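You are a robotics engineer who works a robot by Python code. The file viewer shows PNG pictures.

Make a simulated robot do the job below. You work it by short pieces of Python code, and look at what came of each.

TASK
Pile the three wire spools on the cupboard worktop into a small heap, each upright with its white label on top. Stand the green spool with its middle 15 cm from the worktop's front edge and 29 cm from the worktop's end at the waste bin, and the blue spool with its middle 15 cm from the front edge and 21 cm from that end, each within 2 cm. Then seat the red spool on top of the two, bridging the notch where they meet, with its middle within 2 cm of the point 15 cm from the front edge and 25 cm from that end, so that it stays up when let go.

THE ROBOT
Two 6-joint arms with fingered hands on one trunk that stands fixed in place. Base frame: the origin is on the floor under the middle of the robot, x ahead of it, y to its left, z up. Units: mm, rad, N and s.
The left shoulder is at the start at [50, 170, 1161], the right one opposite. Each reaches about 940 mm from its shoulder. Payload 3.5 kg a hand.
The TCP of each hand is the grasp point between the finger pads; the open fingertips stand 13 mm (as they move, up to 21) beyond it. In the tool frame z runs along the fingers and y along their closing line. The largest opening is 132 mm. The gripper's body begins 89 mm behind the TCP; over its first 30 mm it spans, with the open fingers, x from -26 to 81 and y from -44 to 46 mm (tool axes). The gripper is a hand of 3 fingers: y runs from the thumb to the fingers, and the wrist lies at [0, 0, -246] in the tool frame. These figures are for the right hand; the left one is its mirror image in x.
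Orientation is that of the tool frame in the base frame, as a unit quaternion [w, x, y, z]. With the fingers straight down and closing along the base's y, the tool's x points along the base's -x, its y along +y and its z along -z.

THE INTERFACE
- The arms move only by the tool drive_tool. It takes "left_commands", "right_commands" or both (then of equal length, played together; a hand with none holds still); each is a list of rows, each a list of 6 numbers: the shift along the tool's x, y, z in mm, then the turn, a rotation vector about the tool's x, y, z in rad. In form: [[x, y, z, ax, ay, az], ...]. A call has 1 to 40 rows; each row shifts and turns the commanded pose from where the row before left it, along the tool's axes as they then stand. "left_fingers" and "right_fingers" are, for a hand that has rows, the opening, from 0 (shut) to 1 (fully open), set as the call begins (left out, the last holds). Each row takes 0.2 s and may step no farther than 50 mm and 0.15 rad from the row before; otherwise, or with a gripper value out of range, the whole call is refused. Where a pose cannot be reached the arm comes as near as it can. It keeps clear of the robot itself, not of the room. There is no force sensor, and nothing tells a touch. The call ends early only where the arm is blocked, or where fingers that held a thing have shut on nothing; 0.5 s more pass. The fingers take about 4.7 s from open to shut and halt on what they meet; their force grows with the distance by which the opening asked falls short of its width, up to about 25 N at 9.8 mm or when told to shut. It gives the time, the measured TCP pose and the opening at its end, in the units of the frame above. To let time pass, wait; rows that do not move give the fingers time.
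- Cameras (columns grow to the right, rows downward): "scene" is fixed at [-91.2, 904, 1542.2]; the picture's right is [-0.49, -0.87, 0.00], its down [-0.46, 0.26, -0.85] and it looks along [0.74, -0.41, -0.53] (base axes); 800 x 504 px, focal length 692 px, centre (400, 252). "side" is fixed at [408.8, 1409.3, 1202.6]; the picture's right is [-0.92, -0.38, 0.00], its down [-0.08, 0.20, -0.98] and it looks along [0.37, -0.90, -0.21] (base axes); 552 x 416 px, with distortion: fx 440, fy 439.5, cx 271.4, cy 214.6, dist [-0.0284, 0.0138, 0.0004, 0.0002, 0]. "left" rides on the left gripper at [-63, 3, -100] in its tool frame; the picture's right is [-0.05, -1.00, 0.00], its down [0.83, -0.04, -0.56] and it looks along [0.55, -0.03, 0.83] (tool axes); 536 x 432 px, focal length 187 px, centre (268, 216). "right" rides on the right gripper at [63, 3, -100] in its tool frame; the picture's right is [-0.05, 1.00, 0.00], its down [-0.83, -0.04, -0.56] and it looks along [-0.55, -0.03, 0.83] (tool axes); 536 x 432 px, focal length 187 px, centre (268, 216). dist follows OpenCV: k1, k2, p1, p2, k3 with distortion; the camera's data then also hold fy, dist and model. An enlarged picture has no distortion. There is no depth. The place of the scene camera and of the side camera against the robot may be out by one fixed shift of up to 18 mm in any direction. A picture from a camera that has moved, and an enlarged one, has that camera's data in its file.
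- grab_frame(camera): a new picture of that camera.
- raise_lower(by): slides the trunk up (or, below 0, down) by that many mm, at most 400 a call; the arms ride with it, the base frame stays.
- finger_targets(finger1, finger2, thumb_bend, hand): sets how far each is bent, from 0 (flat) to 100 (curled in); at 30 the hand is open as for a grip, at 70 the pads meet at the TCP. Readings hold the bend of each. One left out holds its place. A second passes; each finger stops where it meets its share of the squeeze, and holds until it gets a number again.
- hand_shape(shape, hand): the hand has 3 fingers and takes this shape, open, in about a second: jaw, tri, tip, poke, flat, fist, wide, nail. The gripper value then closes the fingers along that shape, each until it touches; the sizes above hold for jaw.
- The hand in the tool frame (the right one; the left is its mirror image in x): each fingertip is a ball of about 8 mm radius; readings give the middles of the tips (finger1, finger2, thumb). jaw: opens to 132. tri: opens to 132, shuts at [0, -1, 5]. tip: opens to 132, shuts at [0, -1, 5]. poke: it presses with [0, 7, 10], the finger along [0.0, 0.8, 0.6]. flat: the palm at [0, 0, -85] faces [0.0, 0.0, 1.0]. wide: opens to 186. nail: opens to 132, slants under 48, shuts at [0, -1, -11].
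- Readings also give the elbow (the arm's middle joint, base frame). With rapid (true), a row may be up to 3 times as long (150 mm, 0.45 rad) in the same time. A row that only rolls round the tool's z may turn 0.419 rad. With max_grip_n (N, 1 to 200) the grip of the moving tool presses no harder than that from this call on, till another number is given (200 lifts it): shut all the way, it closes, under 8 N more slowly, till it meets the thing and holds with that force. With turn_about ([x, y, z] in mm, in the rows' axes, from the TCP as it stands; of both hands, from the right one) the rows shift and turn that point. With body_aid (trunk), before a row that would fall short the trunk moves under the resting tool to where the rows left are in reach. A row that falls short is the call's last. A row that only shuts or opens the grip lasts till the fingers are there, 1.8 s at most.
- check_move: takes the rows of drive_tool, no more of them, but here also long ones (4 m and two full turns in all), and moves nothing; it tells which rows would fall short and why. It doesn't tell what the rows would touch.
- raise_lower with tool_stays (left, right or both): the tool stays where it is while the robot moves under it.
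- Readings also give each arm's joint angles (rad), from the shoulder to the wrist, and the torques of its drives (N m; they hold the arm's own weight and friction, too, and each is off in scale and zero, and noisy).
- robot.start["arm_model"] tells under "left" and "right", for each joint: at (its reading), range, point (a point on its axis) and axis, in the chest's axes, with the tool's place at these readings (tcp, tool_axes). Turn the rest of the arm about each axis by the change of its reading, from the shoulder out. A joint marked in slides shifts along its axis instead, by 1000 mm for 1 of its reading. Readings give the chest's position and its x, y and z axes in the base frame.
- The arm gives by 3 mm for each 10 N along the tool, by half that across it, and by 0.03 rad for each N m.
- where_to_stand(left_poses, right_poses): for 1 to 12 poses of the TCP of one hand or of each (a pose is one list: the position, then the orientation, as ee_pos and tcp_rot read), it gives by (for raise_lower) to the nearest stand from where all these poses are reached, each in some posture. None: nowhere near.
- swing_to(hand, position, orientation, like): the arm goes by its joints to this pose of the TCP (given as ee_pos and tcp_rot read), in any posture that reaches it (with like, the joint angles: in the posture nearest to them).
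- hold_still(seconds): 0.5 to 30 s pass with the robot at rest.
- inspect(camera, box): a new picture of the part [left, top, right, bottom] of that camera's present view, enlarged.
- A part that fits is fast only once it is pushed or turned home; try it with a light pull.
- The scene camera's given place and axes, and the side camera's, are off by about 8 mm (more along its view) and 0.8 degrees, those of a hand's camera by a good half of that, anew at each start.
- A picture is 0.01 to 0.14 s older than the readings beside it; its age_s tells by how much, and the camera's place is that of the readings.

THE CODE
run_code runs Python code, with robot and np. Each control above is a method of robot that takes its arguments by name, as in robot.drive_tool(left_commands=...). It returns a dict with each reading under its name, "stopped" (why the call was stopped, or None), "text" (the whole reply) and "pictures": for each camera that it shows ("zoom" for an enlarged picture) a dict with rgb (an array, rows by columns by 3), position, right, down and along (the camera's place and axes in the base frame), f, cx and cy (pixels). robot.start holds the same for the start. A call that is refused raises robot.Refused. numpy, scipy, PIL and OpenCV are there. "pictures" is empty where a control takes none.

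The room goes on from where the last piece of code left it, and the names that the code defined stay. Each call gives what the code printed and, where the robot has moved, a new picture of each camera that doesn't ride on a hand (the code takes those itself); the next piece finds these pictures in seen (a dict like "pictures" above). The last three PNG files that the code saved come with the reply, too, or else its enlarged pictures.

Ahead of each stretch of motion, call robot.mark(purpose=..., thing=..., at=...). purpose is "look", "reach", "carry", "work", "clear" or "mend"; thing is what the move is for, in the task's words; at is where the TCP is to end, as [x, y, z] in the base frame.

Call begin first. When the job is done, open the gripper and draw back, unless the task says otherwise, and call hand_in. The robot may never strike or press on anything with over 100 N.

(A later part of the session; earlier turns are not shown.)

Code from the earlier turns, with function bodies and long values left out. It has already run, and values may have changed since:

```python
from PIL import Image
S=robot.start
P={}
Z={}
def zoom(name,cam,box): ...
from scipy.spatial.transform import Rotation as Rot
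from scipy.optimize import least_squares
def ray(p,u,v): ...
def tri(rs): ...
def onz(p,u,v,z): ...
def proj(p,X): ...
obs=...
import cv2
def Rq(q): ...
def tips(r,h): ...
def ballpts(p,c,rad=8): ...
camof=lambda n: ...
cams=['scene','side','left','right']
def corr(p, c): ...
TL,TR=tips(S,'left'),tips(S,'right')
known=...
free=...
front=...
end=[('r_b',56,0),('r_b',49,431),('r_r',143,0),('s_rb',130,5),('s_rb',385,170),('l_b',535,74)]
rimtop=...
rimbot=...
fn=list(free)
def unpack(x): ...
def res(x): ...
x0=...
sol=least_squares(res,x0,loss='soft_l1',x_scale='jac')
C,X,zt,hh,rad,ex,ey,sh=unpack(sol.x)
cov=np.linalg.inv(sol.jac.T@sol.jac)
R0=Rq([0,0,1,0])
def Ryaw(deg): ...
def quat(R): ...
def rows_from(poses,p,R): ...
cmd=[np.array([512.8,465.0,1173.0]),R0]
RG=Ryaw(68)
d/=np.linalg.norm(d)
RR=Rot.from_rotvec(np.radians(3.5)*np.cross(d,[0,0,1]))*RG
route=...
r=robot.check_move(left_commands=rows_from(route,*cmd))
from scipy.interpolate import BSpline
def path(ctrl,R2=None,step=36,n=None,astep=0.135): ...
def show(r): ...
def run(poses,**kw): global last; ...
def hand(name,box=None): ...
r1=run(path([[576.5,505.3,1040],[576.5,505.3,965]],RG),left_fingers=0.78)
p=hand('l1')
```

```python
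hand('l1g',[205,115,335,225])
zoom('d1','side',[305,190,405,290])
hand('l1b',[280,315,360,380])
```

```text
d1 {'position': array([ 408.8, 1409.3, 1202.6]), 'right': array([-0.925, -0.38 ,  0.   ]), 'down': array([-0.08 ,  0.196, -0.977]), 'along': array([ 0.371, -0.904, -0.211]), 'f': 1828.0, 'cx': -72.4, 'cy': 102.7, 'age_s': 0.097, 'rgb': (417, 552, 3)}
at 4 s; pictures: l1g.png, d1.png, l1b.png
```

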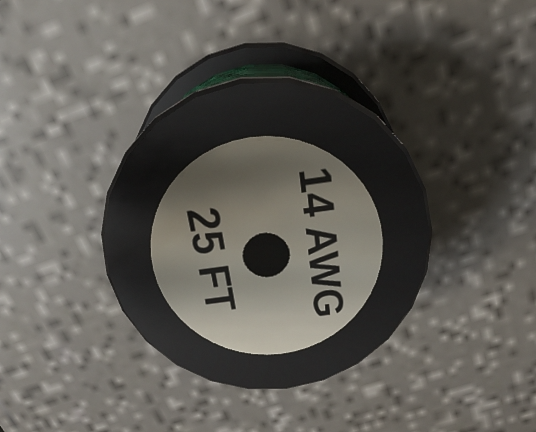

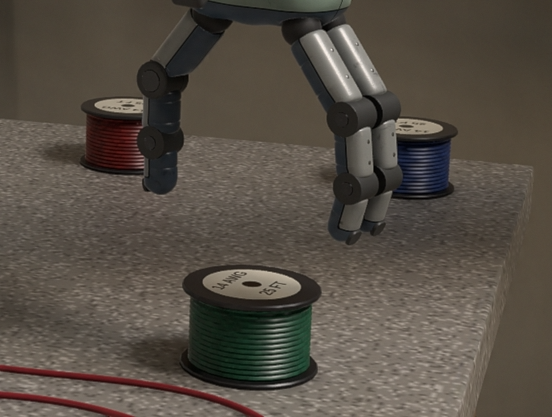

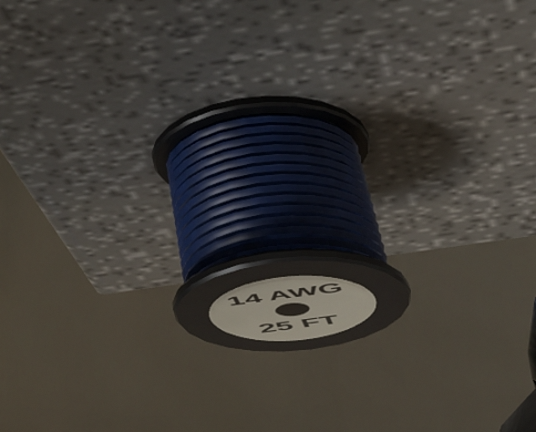

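```python
zoom('s1','scene',[360,280,470,375])
zoom('s1r','scene',[610,55,730,140])
hand('l1f',[130,165,400,260])
for c in tips(r1,'left'): print(proj(corr(Z['s1'],C['scene']),c),proj(corr(Z['d1'],C['side']),c),proj(corr(Z['l1f'],C['left']),c))
for c in tips(r1,'right'): print(proj(corr(Z['s1r'],C['scene']),c))
print(r1['right_ee_pos'],Z['l1']['position'],Rq(r1['left_tcp_rot']).inv().apply(Z['l1']['position']-r1['left_ee_pos']))
```

```text
s1 {'position': array([ -91.2,  904. , 1542.2]), 'right': array([-0.486, -0.874,  0.   ]), 'down': array([-0.464,  0.258, -0.847]), 'along': array([ 0.741, -0.411, -0.531]), 'f': 3673.2, 'cx': 320.4, 'cy': -148.5, 'age_s': 0.064, 'rgb': (504, 800, 3)}
s1r {'position': array([ -91.2,  904. , 1542.2]), 'right': array([-0.486, -0.874,  0.   ]), 'down': array([-0.464,  0.258, -0.847]), 'along': array([ 0.741, -0.411, -0.531]), 'f': 4105.3, 'cx': -1200.9, 'cy': 1168.1, 'age_s': 0.064, 'rgb': (504, 800, 3)}
[359.081 279.45 ] [344.39  227.385] [ 85.226 180.136]
[456.3   273.463] [371.804 216.782] [101.113 244.931]
[352.028  10.906] [161.594 178.873] [451.886 227.936]
[227.032 439.298]
[164.168 409.543]
[563.313 337.783]
[667.5, -51.1, 1119.0] [ 597.   565.1 1065.2] [-63.656   2.757 -98.345]
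at 4 s; pictures: s1.png, s1r.png, l1f.png
```

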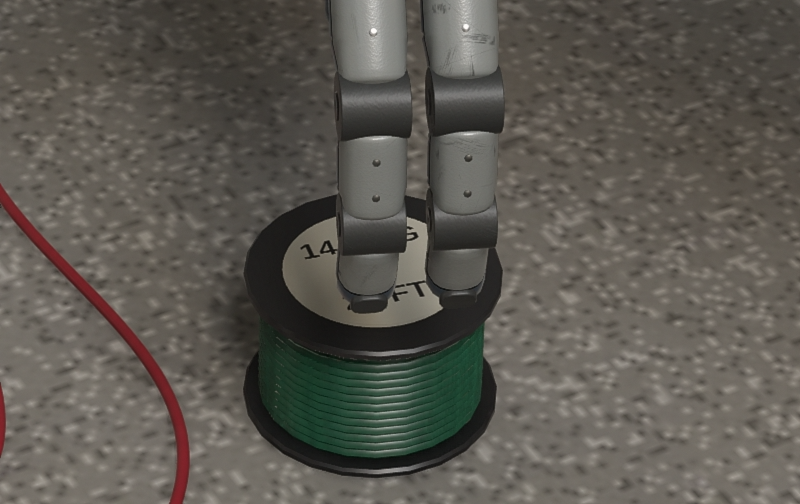

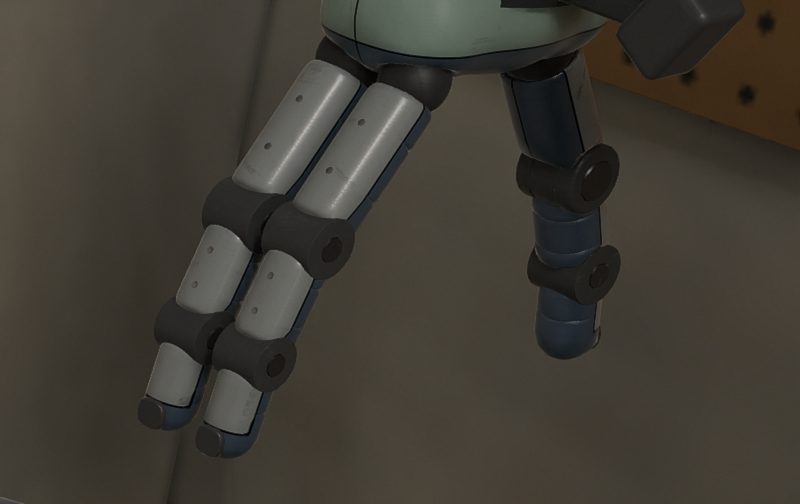

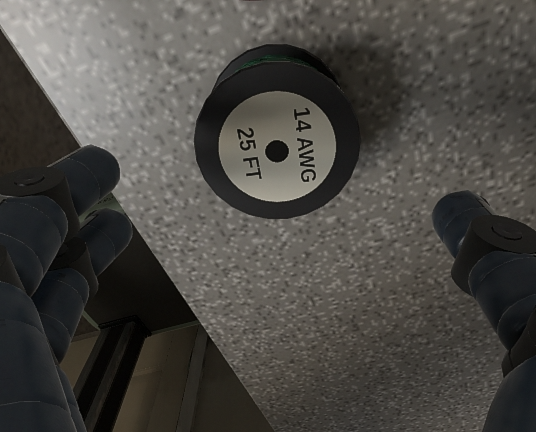

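```python
T1=tips(r1,'left')+0.6*(cmd[0]-r1['left_ee_pos'])
known+=[('s1',T1[0],(367,277),4),('s1',T1[1],(457,273),4),('d1',T1[0],(345,224),3),('d1',T1[2],(161,177),3),
('s1r',TR[0],(226,432),5),('s1r',TR[1],(168,404),5),('s1r',TR[2],(562,334),5)]
obs['green']+=[('l1g',266.5,255)];obs['blue']+=[('l1b',292.5,309.5)];obs['fc']+=[('l1b',99,293)]
rimtop['green']+=[('l1g',102,238),('l1g',432,234),('l1g',248,388),('l1g',286,388),('l1g',242,77),('l1g',291,77)]
rimbot['green']+=[('l1g',267,43),]
front+=[('l1',98,0),('l1',300,293),('l1',462,530),('l1b',0,151)]
end+=[('l1b',500,240),('l1',1040,655)]
sol=least_squares(res,sol.x,loss='soft_l1',x_scale='jac')
C,X,zt,hh,rad,ex,ey,sh=unpack(sol.x)
print(C);print(X);print(zt,hh,rad,ex,sh);print(np.round(sol.fun,1))
cov=np.linalg.inv(sol.jac.T@sol.jac);print(np.sqrt(np.diag(cov))[24:38])
print(onz(corr(Z['l1g'],C['left']),266.5,255,zt+hh))
```

```text
{'scene': array([ 10.222,  -0.933, -32.003,  -0.005,  -0.005,  -0.019]), 'side': array([  8.418,  -2.478, -15.606,  -0.   ,   0.01 ,  -0.002]), 'left': array([-2.128, -3.292, -2.218, -0.008, -0.004,  0.003]), 'right': array([-0.217,  2.82 ,  8.32 , -0.007,  0.   ,  0.001])}
{'fc': array([467.314,  -4.902, 868.823]), 'bc': array([1045.214,   -4.025,  868.823]), 'sc': array([465.948, 896.7  , 868.823]), 'sb': array([1043.847,  897.576,  868.823]), 'green': array([576.036, 508.68 , 914.164]), 'blue': array([550.689,  98.375, 914.164]), 'red': array([755.158, 108.197, 914.164]), 'funnel': array([951.806, 494.732, 993.42 ]), 'cap': array([ 831.758,  409.803, 1090.631]), 'nozzle': array([ 962.175,  319.686, 1083.651]), 'ring': array([489.779, 972.98 , 879.133]), 'plug': array([722.613, 687.16 , 877.494])}
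868.823291926769 45.34120183666369 35.784612774535496 [1.    0.002 0.   ] [-11.324   1.021   5.461]
[ 0.9 -0.3 -2.  -0.4 -0.5 -1.7 -0.3  0.3 -0.9 -0.   0.9 -0.1 -0.6 -0.9 -0.6 -1.1 -0.5  0.4 -0.1  0.8  2.4 -0.8  0.   0.2 -1.3  0.1  0.6  1.9 -0.6
 -0.   0.3  0.5 -0.8 -0.4  0.1  0.1  0.1 -1.1 -0.3 -0.3  0.1  0.6  0.5 -0.3 -0.2  2.5 -2.   1.5 -1.1  1.9 -0.8 -0.2  0.1 -0.1 -0.   0.2  0.3  0.2
 -1.5  1.7 -2.  -0.7 -0.2  0.6 -0.4  0.1  0.9 -0.8  0.6 -0.   0.3 -0.4  1.  -0.2  0.2  0.1 -1.  -0.1 -0.   0.1 -0.1 -0.2 -0.  -0.3 -0.4 -0.3  0.
  0.  -0.8 -0.1  0.7  0.  -0.2 -0.2 -0.2  0.4 -1.  -0.  -0.2 -0.2  0.2 -0.1  0.9  0.4 -0.6  0.2 -0.6  0.1  0.2  0.4 -0.  -0.5 -0.7  0.   0.1 -0.
 -0.   0.1  0.2 -0.2 -0.3  0.1  0.2 -0.2 -0.4  0.   0.1 -0.1 -0.   0.1  0.4 -0.2 -0.4 -0.   0.3 -0.3  0.   0.1 -0.6 -1.7 -2.9 -0.   0.6  0.9 -0.1
 -1.2 -0.6 -1.   0.4 -1.2 -0.3  0.5  4.4  0.2  0.5 -0.4 -0.3 -0.3  0.  -0.6  0.3  0.6  0.1  0.1  0.3 -0.7 -0.6  1.2  1.2 -1.1 -1.   0.   0.8  0.1
 -1.6  0.4  0.4  0.4  0.9  0.1 -1.3 -0.5 -0.8 -0.1  0.3  0.3 -1.  -0.6  0.7  0.6 -2.3 -1.1 -0. ]
[0.921 0.43  0.188 0.913 1.47  0.002 2.677 2.086 0.571 0.406 0.712 1.075 0.935 0.983]
[576.043 508.669 914.164]
at 4 s; pictures: none, as the robot has not moved
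```

```python
robot.mark(purpose='reach',thing='green spool',at=[576,508.5,899])
run(path([[576,508.5,940],[576,508.5,899]],n=4))
r2=run([(cmd[0],cmd[1])],left_fingers=0.0,max_grip_n=15)
hand('l2');zoom('d2','side',[300,205,400,300])
print(onz(corr(Z['l2'],C['left']),536,432,zt+hh))
```

```text
stopped None t 5.0 cmd [576.  508.5 899. ] pos [575.8, 508.1, 901.2] roterr [-0.001 -0.003  0.   ]
w 102.2 [39.0, 39.0, 39.0] [[-12.2, 58.7, 5.2], [12.8, 59.0, 4.7], [0.2, -60.3, 4.7]] 
q [0.571, 1.55, 0.0, 0.204, -0.003, -1.546, 2.187] tq [-0.07, 14.12, 0.88, -1.35, 0.07, 0.11, 0.1] chest [0.2, 0.3, 1160.4]
stopped None t 8.4 cmd [576.  508.5 899. ] pos [575.9, 508.0, 901.6] roterr [-0.002 -0.004  0.   ]
w 52.0 [59.0, 59.0, 48.0] [[-11.5, 27.0, 5.1], [11.6, 25.9, 4.8], [-0.5, -43.2, 3.3]] 
q [0.569, 1.55, 0.0, 0.204, -0.005, -1.546, 2.187] tq [0.42, 13.85, 0.84, -0.93, 0.03, 0.01, 0.11] chest [0.2, 0.2, 1160.4]
d2 {'position': array([ 408.8, 1409.3, 1202.6]), 'right': array([-0.925, -0.38 ,  0.   ]), 'down': array([-0.08 ,  0.196, -0.977]), 'along': array([ 0.371, -0.904, -0.211]), 'f': 1925.2, 'cx': -68.9, 'cy': 42.0, 'age_s': 0.085, 'rgb': (417, 552, 3)}
[574.972 516.654 914.164]
at 8 s; pictures: scene, side, l2.png, d2.png
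```

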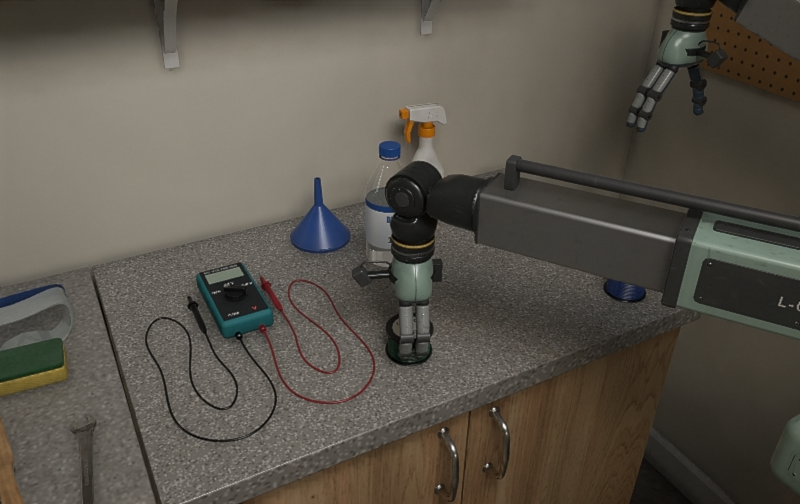

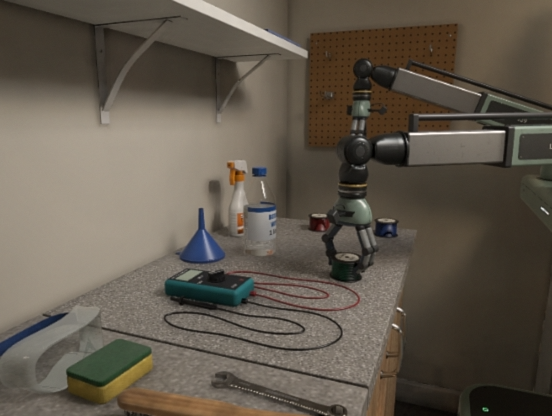

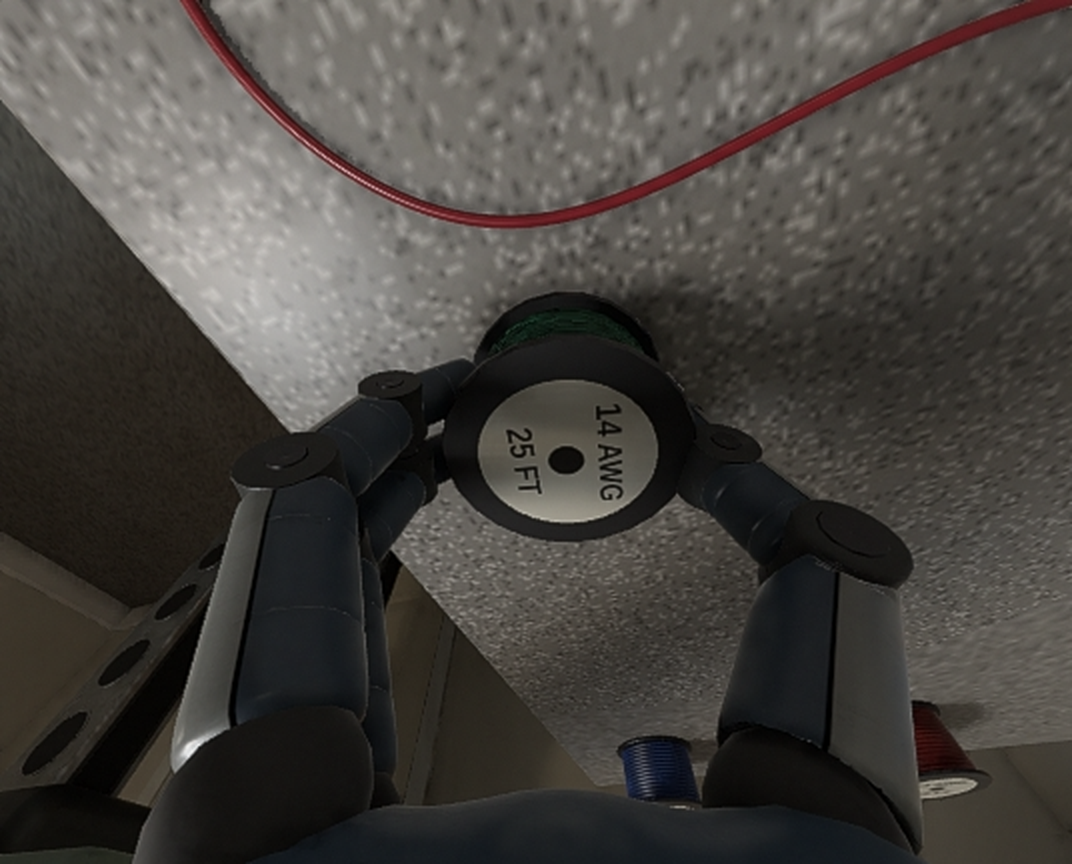

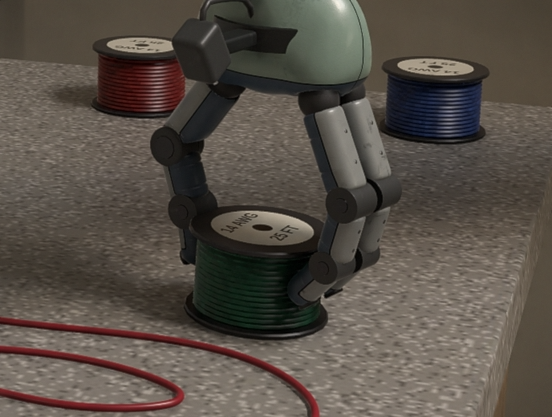

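```python
def label_pts(p,seed=None):
    g=cv2.GaussianBlur(p['rgb'].astype(np.float32).mean(2),(0,0),1.0)
    H,W=g.shape
    seed=(W/2,H/2) if seed is None else seed
    best=None
    for th in range(25,150,3):
        cs,_=cv2.findContours((g>th).astype(np.uint8),cv2.RETR_LIST,cv2.CHAIN_APPROX_NONE)
        for c in cs:
            if len(c)<200 or cv2.contourArea(c,True)>0 or cv2.pointPolygonTest(c,(float(seed[0]),float(seed[1])),False)<0: continue
            (cx,cy),(a,b),an=cv2.fitEllipse(c);t=np.radians(an)
            q=(c[:,0]-[cx,cy])@np.array([[np.cos(t),-np.sin(t)],[np.sin(t),np.cos(t)]])
            e=np.std(np.hypot(q[:,0]/a*2,q[:,1]/b*2))
            if e<0.012:
                gy,gx=np.gradient(g);sc=np.hypot(gx,gy)[c[:,0,1],c[:,0,0]].mean()
                if best is None or sc>best[0]: best=(sc,c[:,0].astype(float))
    return None if best is None else best[1]
def fit_label(views,c0,rl=None,zfix=None,flat=False):
    def f(x):
        n=np.array([x[3],x[4],1.]);n/=np.linalg.norm(n);r=[]
        for q,pts in views:
            D=q['along']+np.outer((pts[:,0]+.5-q['cx'])/q['f'],q['right'])+np.outer((pts[:,1]+.5-q['cy'])/q['f'],q['down'])
            Pp=q['position']+D*(((x[:3]-q['position'])@n)/(D@n))[:,None]
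            r+=list((np.linalg.norm(Pp-x[:3],axis=1)-x[5])[::4])
        if rl: r.append(100*(x[5]-rl))
        if zfix: r.append(100*(x[2]-zfix))
        if flat: r+=[1e4*x[3],1e4*x[4]]
        return r
    s=least_squares(f,np.r_[c0,0,0,25.]);return s.x[:3],np.degrees(s.x[3:5]),s.x[5],np.std(s.fun)
def V(n,seed=None): return (corr(Z[n],C[camof(n)]),label_pts(Z[n],seed))
o=fit_label([V('l1g')],X['green'],zfix=zt+hh);print(o);RL=o[2]
hand('l2g',[215,170,350,280])
print(fit_label([V('l2g')],X['green'],rl=RL));print(fit_label([V('l2g')],X['green'],rl=RL,flat=True))
```

```text
(array([576.049, 508.575, 914.164]), array([0.181, 0.168]), np.float64(25.395821720536645), np.float64(0.0663902687083481))
(array([580.664, 506.361, 917.273]), array([-2.081,  1.407]), np.float64(25.39581823024403), np.float64(0.06248813550464298))
(array([581.008, 506.62 , 917.843]), array([-0.,  0.]), np.float64(25.39573848900428), np.float64(0.30380478823596097))
at 8 s; pictures: l2g.png
```

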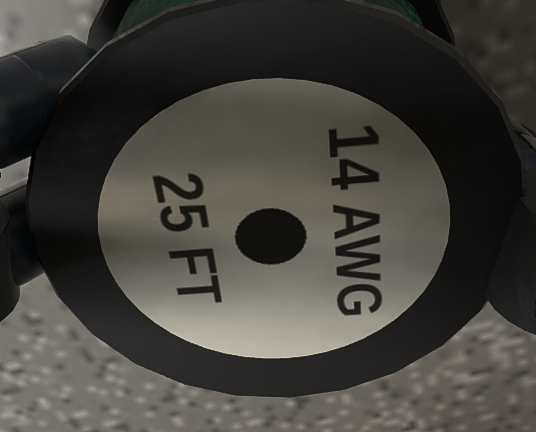

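```python
tg=np.array([610.8,287.6,898.7])
robot.mark(purpose='carry',thing='green spool',at=list(tg))
r3=run(path([[576,508.5,945],[593,398,950],[tg[0],tg[1],945],tg+[0,0,4]],step=34)+[(tg,cmd[1])])
hand('l3');hand('l3g',[215,170,350,280]);zoom('d3','side',[295,190,405,290])
o=fit_label([V('l3g')],tg+[0,0,15],rl=RL);print(o,(o[0]-X['fc'])@ex,(o[0]-X['fc'])@ey)
```

```text
stopped stopped in row 6 (left hand): the held thing left the tool; the commanded pose is now the measured one t 10.0 cmd [610.8 287.6 898.7] pos [588.8, 413.3, 950.4] roterr [ 0.    -0.007  0.   ]
w 22.7 [67.0, 67.0, 60.0] [[-12.2, 11.8, 5.1], [12.6, 12.8, 4.8], [0.0, -25.1, 2.7]] 
q [0.421, 1.632, 0.0, 0.171, -0.007, -1.628, 2.337] tq [-0.22, 13.32, 0.72, 1.45, 0.13, -0.03, 0.15] chest [0.2, 0.1, 1160.4]
time: 10.0
left_ee_pos: [588.8, 413.3, 950.4]
left_tcp_rot: [0.003, -0.559, 0.829, 0.002]
left_grip_width: 22.7
left_shape: jaw
left_bend: [67.0, 67.0, 60.0]
left_fingertips: [[-12.2, 11.8, 5.1], [12.6, 12.8, 4.8], [0.0, -25.1, 2.7]]
left_joint angles: [0.421, 1.632, 0.0, 0.171, -0.007, -1.628, 2.337]
left_joint torques: [-0.22, 13.32, 0.72, 1.45, 0.13, -0.03, 0.15]
left_elbow: [496.9, 369.7, 1189.9]
right_ee_pos: [667.6, -51.3, 1119.0]
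right_tcp_rot: [0.001, 0.0, 1.0, -0.001]
right_grip_width: 132.2
right_shape: jaw
right_bend: [30.0, 30.0, 30.0]
right_fingertips: [[11.2, 73.2, 4.9], [-12.8, 74.0, 4.5], [-0.5, -75.1, 3.7]]
right_joint angles: [-0.19, 1.888, 0.0, 0.243, 0.0, -1.888, -1.381]
right_joint torques: [-0.81, 9.51, 0.47, 9.89, 0.06, 0.23, 0.09]
right_elbow: [576.0, -67.4, 1337.2]
left joints allow a turn about the tool's z of: [5.236, -0.524]
trunk travel left (down, up): [-646.0, 64.0]
chest position: [0.2, 0.1, 1160.4]
chest axes: [[1.0, 0.0001, -0.0003], [-0.0001, 1.0, -0.0003], [0.0003, 0.0003, 1.0]]
stopped in row 6 (left hand): the held thing left the tool; the commanded pose is now the measured one
d3 {'position': array([ 408.8, 1409.3, 1202.6]), 'right': array([-0.925, -0.38 ,  0.   ]), 'down': array([-0.08 ,  0.196, -0.977]), 'along': array([ 0.371, -0.904, -0.211]), 'f': 1828.0, 'cx': -51.4, 'cy': 102.7, 'age_s': 0.066, 'rgb': (417, 552, 3)}
Traceback (most recent call last):
  File "code17", line 5, in <module>
    o=fit_label([V('l3g')],tg+[0,0,15],rl=RL);print(o,(o[0]-X['fc'])@ex,(o[0]-X['fc'])@ey)
  File "code16", line 28, in fit_label
    s=least_squares(f,np.r_[c0,0,0,25.]);return s.x[:3],np.degrees(s.x[3:5]),s.x[5],np.std(s.fun)
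  File "code16", line 21, in f
    D=q['along']+np.outer((pts[:,0]+.5-q['cx'])/q['f'],q['right'])+np.outer((pts[:,1]+.5-q['cy'])/q['f'],q['down'])
                           ~~~^^^^^
TypeError: 'NoneType' object is not subscriptable
at 10 s; pictures: scene, side, l3.png, l3g.png, d3.png
```

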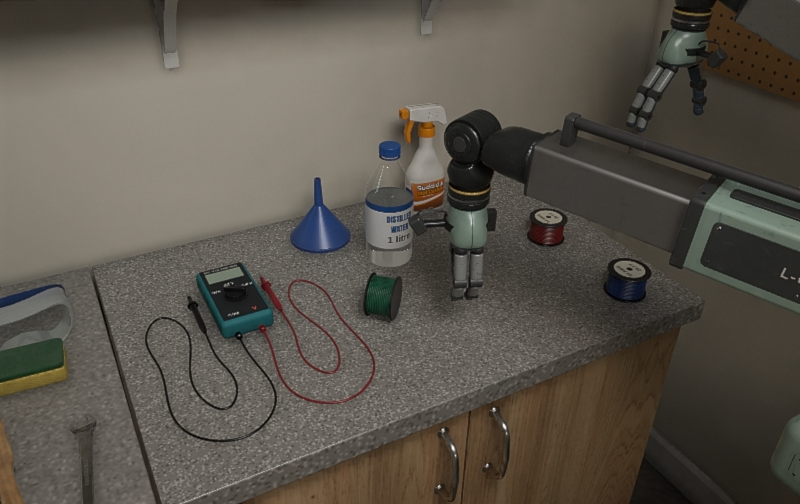

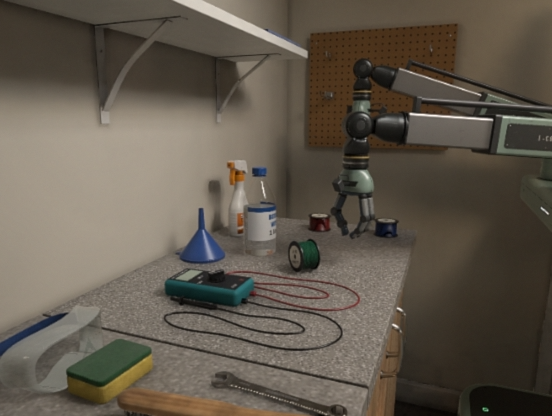

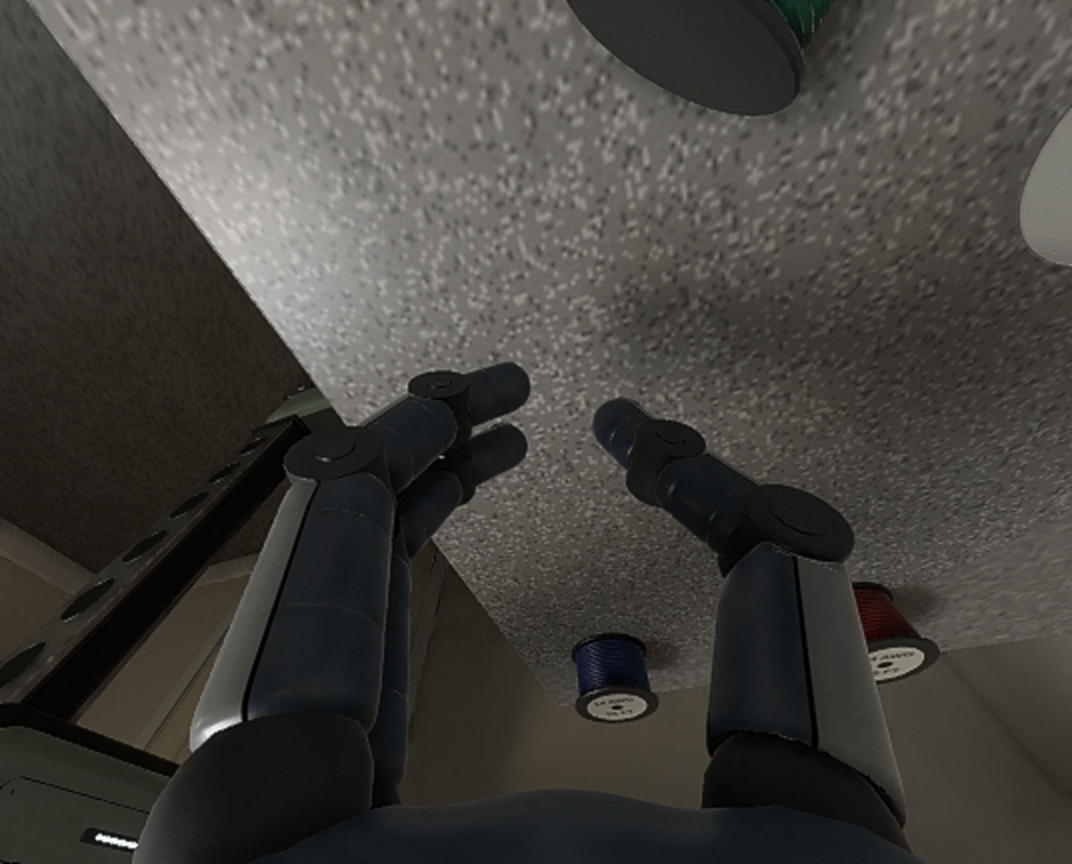

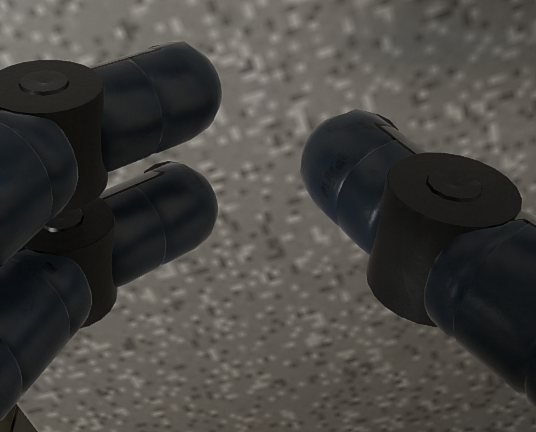

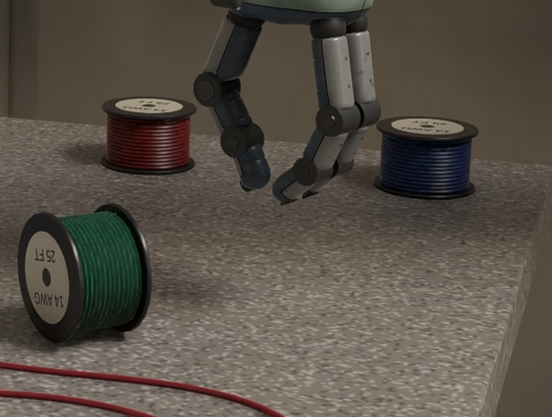

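```python
cmd[0]=np.array(r3['left_ee_pos'],float);cmd[1]=Rq(r3['left_tcp_rot'])
zoom('s4','scene',[300,200,480,350]);zoom('d4','side',[230,200,360,300])
r=robot.grab_frame(camera='scene');print(r['text'][:200])
Image.fromarray(r['pictures']['scene']['rgb']).save('sc4.png')
```

```text
s4 {'position': array([ -91.2,  904. , 1542.2]), 'right': array([-0.486, -0.874,  0.   ]), 'down': array([-0.464,  0.258, -0.847]), 'along': array([ 0.741, -0.411, -0.531]), 'f': 2326.3, 'cx': 433.6, 'cy': 174.7, 'age_s': 0.076, 'rgb': (504, 800, 3)}
d4 {'position': array([ 408.8, 1409.3, 1202.6]), 'right': array([-0.925, -0.38 ,  0.   ]), 'down': array([-0.08 ,  0.196, -0.977]), 'along': array([ 0.371, -0.904, -0.211]), 'f': 1831.1, 'cx': 177.5, 'cy': 60.7, 'age_s': 0.109, 'rgb': (417, 552, 3)}
taken
at 11 s; pictures: s4.png, d4.png, sc4.png
```

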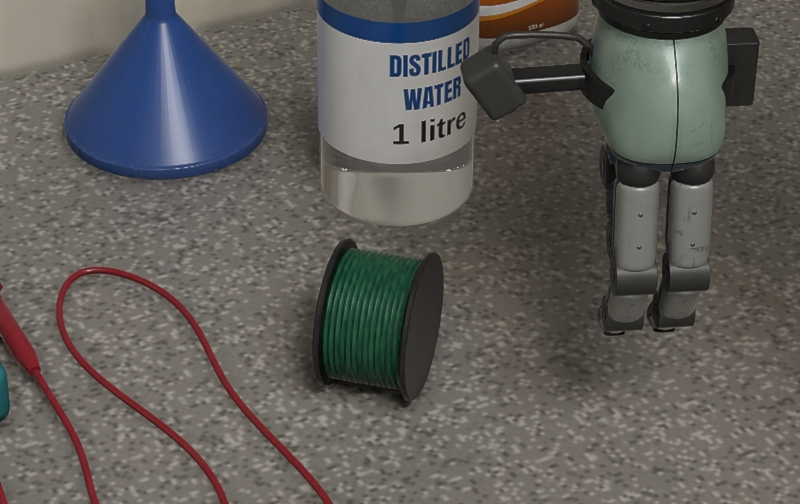

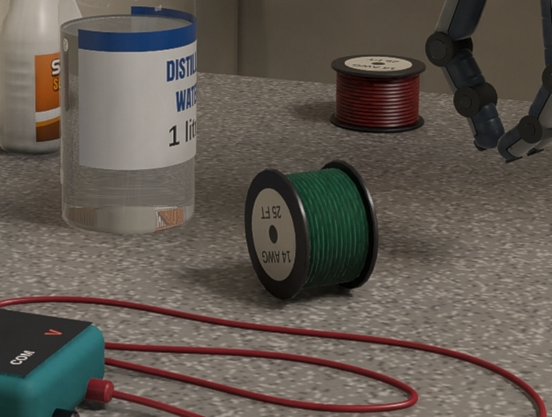

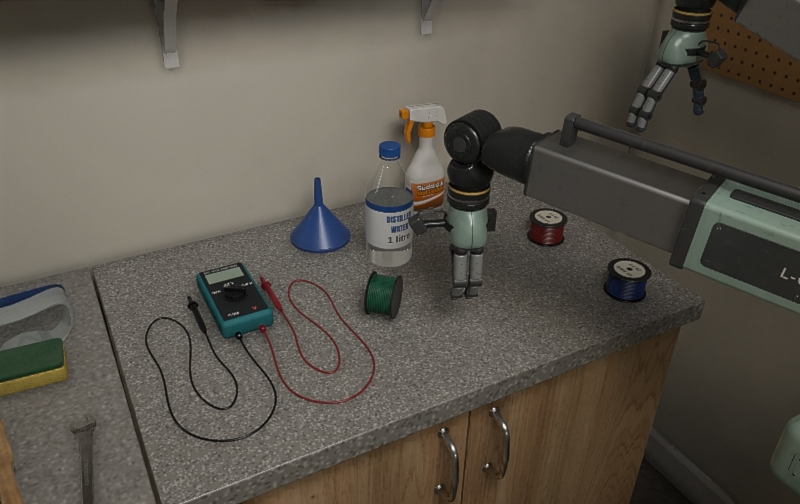

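```python
zoom('s5','scene',[340,255,430,340]);zoom('d5','side',[265,220,340,290]);hand('l5',[270,0,440,90])
```

```text
s5 {'position': array([ -91.2,  904. , 1542.2]), 'right': array([-0.486, -0.874,  0.   ]), 'down': array([-0.464,  0.258, -0.847]), 'along': array([ 0.741, -0.411, -0.531]), 'f': 4105.3, 'cx': 488.9, 'cy': -17.8, 'age_s': 0.076, 'rgb': (504, 800, 3)}
d5 {'position': array([ 408.8, 1409.3, 1202.6]), 'right': array([-0.925, -0.38 ,  0.   ]), 'down': array([-0.08 ,  0.196, -0.977]), 'along': array([ 0.371, -0.904, -0.211]), 'f': 2615.6, 'cx': 90.9, 'cy': -32.2, 'age_s': 0.109, 'rgb': (417, 552, 3)}
at 11 s; pictures: s5.png, d5.png, l5.png
```

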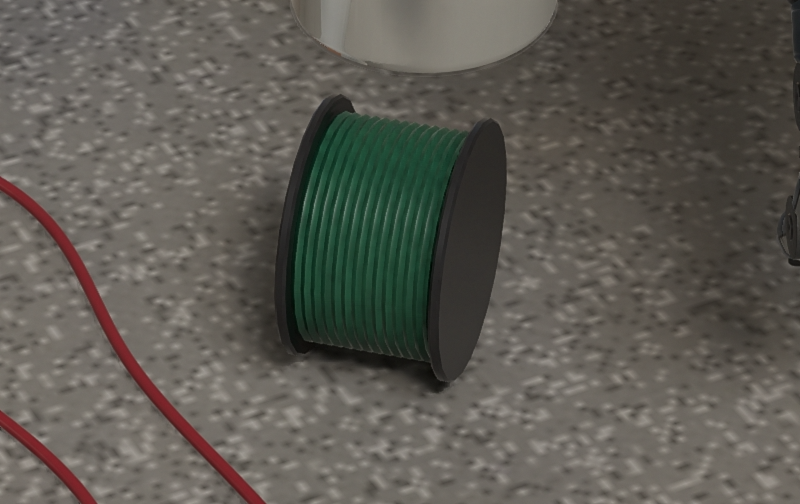

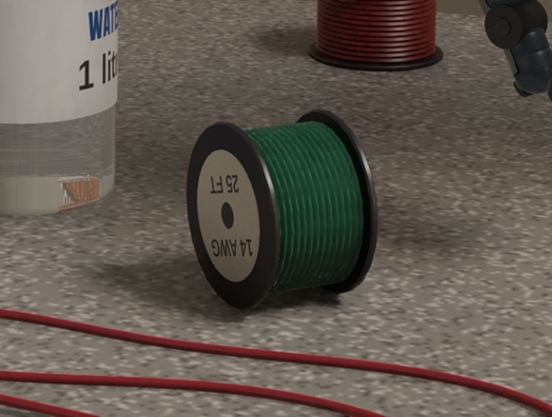

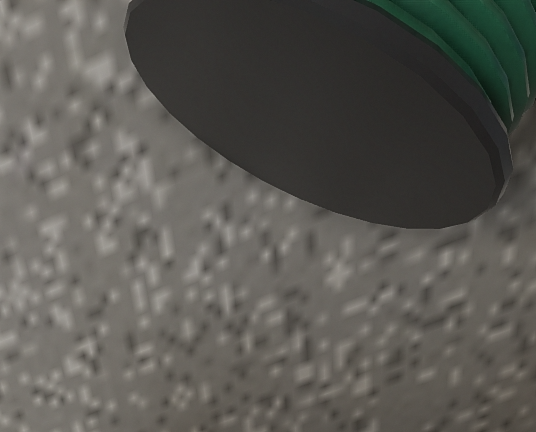

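```python
def circ(c,a,r,n=120):
    a=np.array(a,float);a/=np.linalg.norm(a);u=np.cross(a,[0.1,0.2,0.97]);u/=np.linalg.norm(u);v=np.cross(a,u);t=np.linspace(0,2*np.pi,n)
    return c+r*(np.outer(np.cos(t),u)+np.outer(np.sin(t),v))
Q=lambda n:corr(Z[n],C[camof(n)])
def dcirc(n,c,a,r,uv): return np.min(np.linalg.norm(proj(Q(n),circ(c,a,r,3000))-uv,axis=1))*np.linalg.norm(c-Z[n]['position'])/Z[n]['f']
ob=[('s5',-22.5,(507,165)),('s5',-22.5,(494,270)),('s5',-22.5,(449,380)),('s5',-22.5,(495,121)),('s5',-22.5,(443,260)),('s5',22.5,(275,280)),('s5',22.5,(297,152)),('s5',22.5,(333,96)),
('d5',22.5,(187,200)),('d5',22.5,(216,123)),('d5',22.5,(240,308)),('d5',-22.5,(378,215)),('d5',-22.5,(322,110)),
('l5',-22.5,(125,35)),('l5',-22.5,(250,176)),('l5',-22.5,(430,229)),('l5',-22.5,(498,198))]
def f(x):
    c=x[:3];a=np.array([np.sin(x[3]),np.cos(x[3]),0])
    return np.r_[[dcirc(n,c+s*a,a,35.6,uv) for n,s,uv in ob],(proj(Q('d5'),c+22.5*a)-(227,215.5))/2.5,(x[2]-zt-36)/2]
s=least_squares(f,[690,490,905,0.5],diff_step=None,x_scale=[1,1,1,0.02]);print(s.x,np.degrees(s.x[3]),s.fun)
gc=s.x[:3];ga=np.array([np.sin(s.x[3]),np.cos(s.x[3]),0])
def overlay(n,spools,out=None):
    im=np.clip(Z[n]['rgb']*1.6,0,255).astype(np.uint8)
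    for c,a in spools:
        for o in (-22.5,22.5): cv2.polylines(im,[proj(Q(n),circ(c+o*np.array(a),a,35.8)).round().astype(np.int32)],True,(255,255,0),1)
    Image.fromarray(im).save(out or n+'_ov.png')
for n in ['s5','d5','l5']: overlay(n,[(gc,ga)])
```

```text
[684.85  496.933 905.29    0.739] 42.34471444914598 [ 1.011  0.219  0.245  0.25   0.067  0.293  0.271  0.048  0.843  0.239  0.124  0.274  0.387  0.299  0.268  0.844  0.328  0.522 -0.144  0.233]
at 11 s; pictures: s5_ov.png, d5_ov.png, l5_ov.png
```

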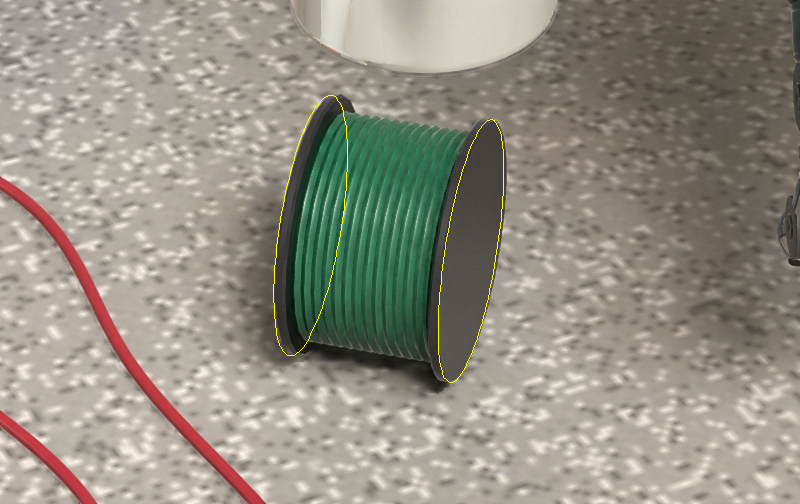

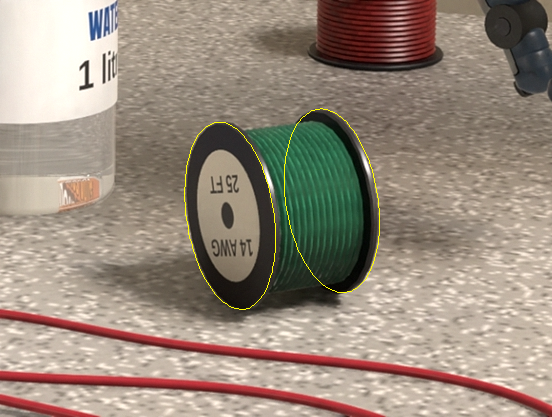

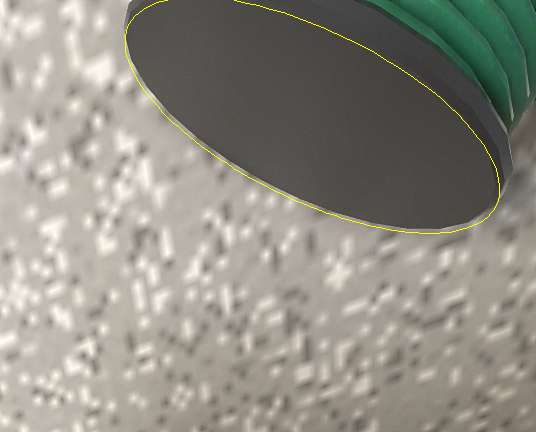

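```python
zv=np.array([0,0,1.])
def frame(x,z):
    z=np.array(z,float);z/=np.linalg.norm(z);x=np.array(x,float);x-=z*(x@z);x/=np.linalg.norm(x)
    return Rot.from_matrix(np.stack([x,np.cross(z,x),z],1))
def graspR(ga,phi=17):
    gb=np.cross(zv,ga);w=np.cos(np.radians(phi))*zv+np.sin(np.radians(phi))*gb
    return frame(-ga,-w),w
RA,w=graspR(ga)
def sideR(head,el):
    h,e=np.radians(head),np.radians(el)
    return frame(-zv,[np.cos(h)*np.cos(e),np.sin(h)*np.cos(e),-np.sin(e)])
RB=sideR(43,19)
save=list(cmd)
seq=[]
def plan(ctrl,R=None,**k):
    ps=path(ctrl,R,**k);cmd[0],cmd[1]=ps[-1];return ps
A1=plan([[600,425,995],gc+85*w,gc+62*w],RA,n=6)
A2=plan([gc],n=2)
A3=plan([gc+[-3,0,30],[625,330,935],[617,285,915]],RB)
A4=plan([[617,285,892]],n=2)
A5=plan([[600,265,960],[551,98,1000],[551,98,965]],RG,n=12)
cmd[0],cmd[1]=save
allp=A1+A2+A3+A4+A5
print(len(allp),len(A3))
print(robot.check_move(left_commands=rows_from(allp,*cmd))['text'])
for p,R in allp:
    wr=p+R.apply([0,0,-246]);print(p.round(0),wr.round(0),round(np.linalg.norm(wr-[50,170,1161])),'box z',round((p+R.apply([41,0,-97]))[2]-zt))
print('lead',[onz(Q('l1'),u,v,zt+2).round(0) for u,v in [(600,183),(700,133),(800,85),(900,50)]])
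print('bottle',X['cap'])
```

```text
36 14
left hand would fall short: row 20, 21, 22, 24 (row 20: joint 3, 6 at its end (1 is at the shoulder); short by 15.0 mm and 0.087 rad; another posture of the arm reaches the last pose; with body_aid the robot looks for a place from which the rows are in reach)
left fingertips at the last pose, as now bent (base frame): [[552.0, 111.0, 960.0], [544.0, 89.0, 960.0], [567.0, 92.0, 961.0]]
[593. 418. 963.] [ 587.  420. 1209.] 594 box z 191
[606. 433. 983.] [ 589.  444. 1228.] 608 box z 211
[626. 460. 991.] [ 597.  482. 1234.] 634 box z 219
[648. 488. 988.] [ 607.  521. 1228.] 662 box z 214
[665. 507. 977.] [ 616.  550. 1214.] 684 box z 202
[671. 509. 965.] [ 618.  558. 1200.] 689 box z 189
[678. 503. 935.] [ 625.  551. 1170.] 690 box z 159
[685. 497. 905.] [ 632.  545. 1141.] 693 box z 129
[684. 496. 911.] [ 626.  538. 1147.] 684 box z 134
[681. 490. 920.] [ 616.  520. 1155.] 665 box z 140
[676. 478. 927.] [ 600.  491. 1161.] 637 box z 144
[670. 461. 932.] [ 582.  454. 1161.] 603 box z 143
[663. 441. 934.] [ 561.  412. 1156.] 566 box z 138
[655. 419. 935.] [ 540.  368. 1146.] 529 box z 130
[648. 397. 935.] [ 520.  322. 1131.] 495 box z 120
[641. 375. 934.] [ 501.  279. 1112.] 466 box z 108
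[634. 353. 932.] [ 484.  239. 1090.] 445 box z 94
[628. 333. 929.] [ 471.  203. 1066.] 432 box z 80
[624. 315. 925.] [ 460.  174. 1043.] 427 box z 67
[620. 301. 921.] [ 453.  151. 1021.] 427 box z 54
[618. 291. 917.] [ 449.  135. 1005.] 430 box z 45
[617. 285. 915.] [447. 126. 995.] 432 box z 39
[617. 285. 904.] [447. 126. 984.] 437 box z 27
[617. 285. 892.] [447. 126. 972.] 442 box z 16
[615. 283. 899.] [449. 125. 989.] 437 box z 28
[611. 277. 913.] [ 453.  121. 1019.] 430 box z 49
[606. 267. 929.] [ 459.  116. 1057.] 425 box z 76
[599. 251. 947.] [ 467.  109. 1099.] 426 box z 106
[591. 229. 962.] [ 478.  101. 1139.] 434 box z 135
[582. 204. 973.] [ 490.   94. 1173.] 447 box z 159
[574. 178. 981.] [ 503.   89. 1199.] 462 box z 179
[567. 152. 986.] [ 517.   86. 1218.] 477 box z 195
[560. 128. 987.] [ 528.   85. 1227.] 490 box z 204
[554. 109. 983.] [ 538.   86. 1228.] 499 box z 206
[551.  99. 973.] [ 546.   91. 1219.] 505 box z 199
[551.  98. 965.] [ 551.   98. 1211.] 509 box z 193
lead [array([622., 560., 871.]), array([664., 563., 871.]), array([702., 565., 871.]), array([737., 563., 871.])]
bottle [ 831.758  409.803 1090.631]
at 11 s; pictures: scene, side
```

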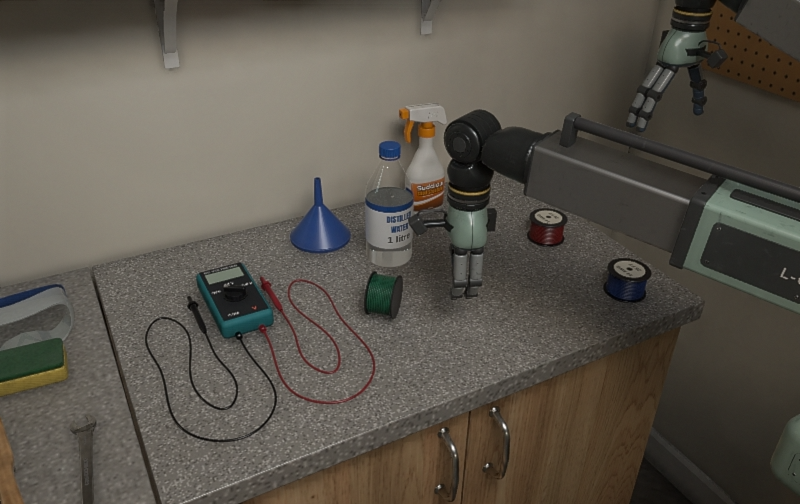

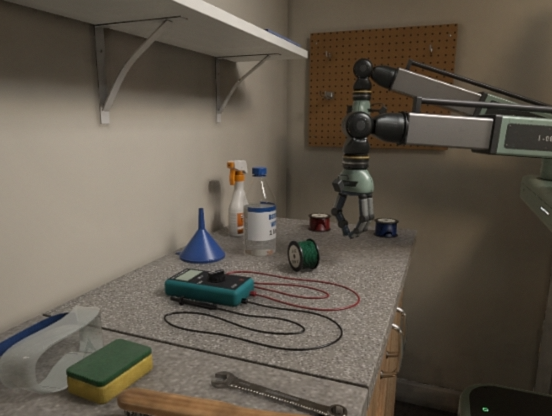

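```python
M=S['arm_model']['left']
def fk(q):
    p=np.array(M['tcp'],float);R=Rot.from_matrix(np.array(M['tool_axes']).T)
    for i in range(6,-1,-1):
        dq=q[i]-M['at'][i];ax=np.array(M['axis'][i]);pt=np.array(M['point'][i])
        if M['slides'][i]: p=p+ax*1000*dq
        else: r=Rot.from_rotvec(ax*dq);p=pt+r.apply(p-pt);R=r*R
    return p+np.array(S['chest position']),R
def ik(p,R,q0):
    def f(x):
        a,b=fk(np.insert(x,2,0));return np.r_[(a-p)/200,(b*R.inv()).as_rotvec()]
    return np.insert(least_squares(f,np.delete(q0,2)).x,2,0)
RB=sideR(-27,19)
save=list(cmd)
A1=plan([[600,425,995],gc+85*w,gc+62*w],RA,n=6)
A2=plan([gc],n=2)
A3=plan([gc+[-3,0,30],[625,330,935],[617,285,915]],RB,n=16)
A4=plan([[617,285,892]],n=2)
A5=plan([np.array([617,285,892])+RB.apply([0,0,-70]),[551,200,1000],[551,98,1000],[551,98,965]],Ryaw(-80),n=12)
cmd[0],cmd[1]=save
allp=A1+A2+A3+A4+A5
print(robot.check_move(left_commands=rows_from(allp,*cmd))['text'])
q=np.array(r3['left_joint angles'])
for p,R in allp:
    q=ik(p,R,q);wr=p+R.apply([0,0,-246]);print(p.round(0),wr.round(0),q.round(2),'box z',round((p+R.apply([41,0,-97]))[2]-zt))
```

```text
left hand would fall short: row 31, 32 (row 31: joint 3 at its end (1 is at the shoulder); short by 33.0 mm and 0.175 rad; another posture of the arm reaches the last pose; with body_aid the robot looks for a place from which the rows are in reach)
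left fingertips at the last pose, as now bent (base frame): [[559.0, 87.0, 959.0], [554.0, 111.0, 959.0], [536.0, 95.0, 960.0]]
[593. 418. 963.] [ 587.  420. 1209.] [ 0.44  1.65  0.    0.17  0.02 -1.63  2.29] box z 191
[606. 433. 983.] [ 589.  444. 1228.] [ 0.47  1.68  0.    0.19  0.07 -1.64  2.2 ] box z 211
[626. 460. 991.] [ 597.  482. 1234.] [ 0.52  1.69  0.    0.21  0.14 -1.62  2.07] box z 219
[648. 488. 988.] [ 607.  521. 1228.] [ 0.56  1.67  0.    0.24  0.2  -1.6   1.95] box z 214
[665. 507. 977.] [ 616.  550. 1214.] [ 0.59  1.65  0.    0.26  0.26 -1.58  1.86] box z 202
[671. 509. 965.] [ 618.  558. 1200.] [ 0.6   1.63  0.    0.27  0.29 -1.56  1.81] box z 189
[678. 503. 935.] [ 625.  551. 1170.] [ 0.59  1.58  0.    0.27  0.29 -1.51  1.81] box z 159
[685. 497. 905.] [ 632.  545. 1141.] [ 0.57  1.54  0.    0.27  0.29 -1.47  1.81] box z 129
[684. 496. 910.] [ 626.  543. 1145.] [ 0.58  1.55  0.    0.27  0.3  -1.45  1.78] box z 133
[682. 492. 918.] [ 615.  537. 1150.] [ 0.58  1.55  0.    0.25  0.31 -1.43  1.73] box z 138
[678. 483. 925.] [ 598.  525. 1154.] [ 0.58  1.56  0.    0.23  0.33 -1.38  1.67] box z 141
[673. 470. 930.] [ 578.  510. 1153.] [ 0.57  1.56  0.    0.21  0.37 -1.32  1.58] box z 140
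[667. 453. 933.] [ 556.  493. 1148.] [ 0.57  1.55  0.    0.18  0.41 -1.25  1.48] box z 137
[661. 436. 935.] [ 532.  476. 1140.] [ 0.57  1.53  0.    0.15  0.47 -1.18  1.36] box z 130
[654. 417. 935.] [ 508.  460. 1128.] [ 0.56  1.51  0.    0.12  0.55 -1.1   1.21] box z 122
[648. 397. 935.] [ 486.  445. 1114.] [ 0.56  1.48  0.    0.1   0.65 -1.03  1.04] box z 112
[642. 377. 934.] [ 465.  432. 1097.] [ 0.56  1.44  0.    0.08  0.76 -0.97  0.85] box z 102
[636. 358. 932.] [ 448.  420. 1079.] [ 0.56  1.4   0.    0.06  0.89 -0.92  0.64] box z 90
[630. 340. 930.] [ 434.  411. 1061.] [ 0.56  1.35  0.    0.04  1.03 -0.9   0.43] box z 79
[626. 324. 927.] [ 424.  404. 1043.] [ 0.56  1.31  0.    0.04  1.15 -0.9   0.23] box z 68
[622. 309. 924.] [ 417.  398. 1026.] [ 0.56  1.27  0.    0.03  1.25 -0.91  0.06] box z 58
[620. 298. 920.] [ 413.  394. 1012.] [ 0.55  1.23  0.    0.03  1.34 -0.92 -0.08] box z 50
[618. 290. 917.] [ 411.  392. 1001.] [ 0.55  1.21  0.    0.03  1.39 -0.94 -0.18] box z 43
[617. 285. 915.] [410. 391. 995.] [ 0.55  1.2   0.    0.03  1.42 -0.95 -0.23] box z 39
[617. 285. 904.] [410. 391. 984.] [ 0.55  1.17  0.    0.04  1.44 -0.95 -0.26] box z 27
[617. 285. 892.] [410. 391. 972.] [ 0.55  1.15  0.    0.04  1.45 -0.95 -0.29] box z 16
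[609. 289. 895.] [406. 397. 984.] [ 0.57  1.17  0.    0.04  1.38 -0.98 -0.26] box z 23
[593. 294. 903.] [ 401.  406. 1008.] [ 0.59  1.22  0.    0.03  1.26 -1.03 -0.21] box z 39
[574. 294. 918.] [ 396.  408. 1044.] [ 0.6   1.3   0.    0.02  1.1  -1.1  -0.15] box z 64
[559. 279. 939.] [ 401.  393. 1089.] [ 0.57  1.4   0.    0.    0.93 -1.16 -0.05] box z 97
[554. 254. 960.] [ 419.  362. 1135.] [ 0.48  1.51  0.   -0.    0.75 -1.24  0.06] box z 132
[553. 225. 978.] [ 444.  322. 1176.] [ 0.37  1.61  0.    0.    0.58 -1.33  0.16] box z 164
[552. 193. 992.] [ 469.  274. 1209.] [ 0.25  1.68  0.    0.01  0.42 -1.43  0.24] box z 191
[551. 161. 999.] [ 494.  223. 1231.] [ 0.12  1.73  0.    0.03  0.28 -1.52  0.29] box z 209
[551. 131. 999.] [ 516.  173. 1239.] [ 0.01  1.74  0.    0.05  0.17 -1.59  0.32] box z 216
[551. 109. 990.] [ 533.  131. 1234.] [-0.08  1.72  0.    0.07  0.09 -1.64  0.34] box z 213
[551.  99. 975.] [ 545.  107. 1220.] [-0.13  1.69  0.    0.08  0.03 -1.66  0.33] box z 201
[551.  98. 965.] [ 551.   98. 1211.] [-0.14  1.67  0.    0.09  0.   -1.67  0.32] box z 193
at 11 s; pictures: scene, side
```

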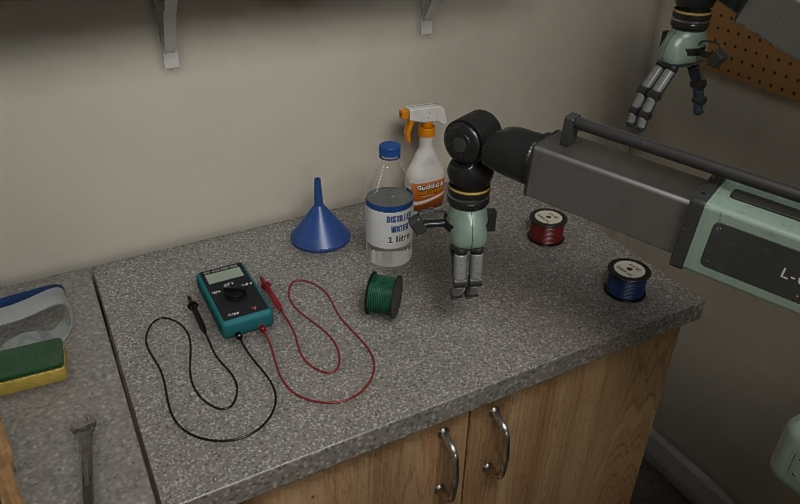

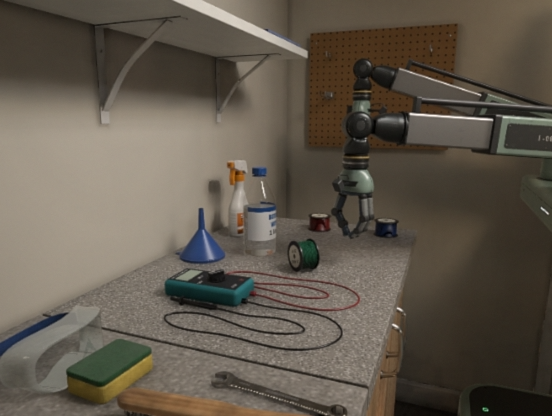

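```python
robot.mark(purpose='mend',thing='green spool',at=[float(v) for v in gc])
r6=run(path([[600,425,1000],gc+90*w,gc+62*w],RA,n=13),left_fingers=0.68)
hand('l6');hand('l6g',[170,110,370,260]);overlay('l6g',[(gc,ga)]);zoom('d6','side',[255,190,365,290])
```

```text
stopped None t 13.8 cmd [671.452 509.143 964.581] pos [672.4, 508.0, 966.1] roterr [-0.003 -0.004  0.   ]
w 86.6 [43.0, 43.0, 44.0] [[-11.0, 53.4, 4.6], [12.1, 53.3, 5.4], [-0.3, -54.1, 4.2]] 
q [0.597, 1.63, 0.0, 0.269, 0.284, -1.559, 1.815] tq [-0.1, 15.75, 0.77, 0.62, 0.42, 0.21, 0.08] chest [0.3, 0.4, 1160.4]
d6 {'position': array([ 408.8, 1409.3, 1202.6]), 'right': array([-0.925, -0.38 ,  0.   ]), 'down': array([-0.08 ,  0.196, -0.977]), 'along': array([ 0.371, -0.904, -0.211]), 'f': 1831.1, 'cx': 115.0, 'cy': 102.5, 'age_s': 0.089, 'rgb': (417, 552, 3)}
at 14 s; pictures: scene, side, l6g.png, l6g_ov.png, d6.png
```

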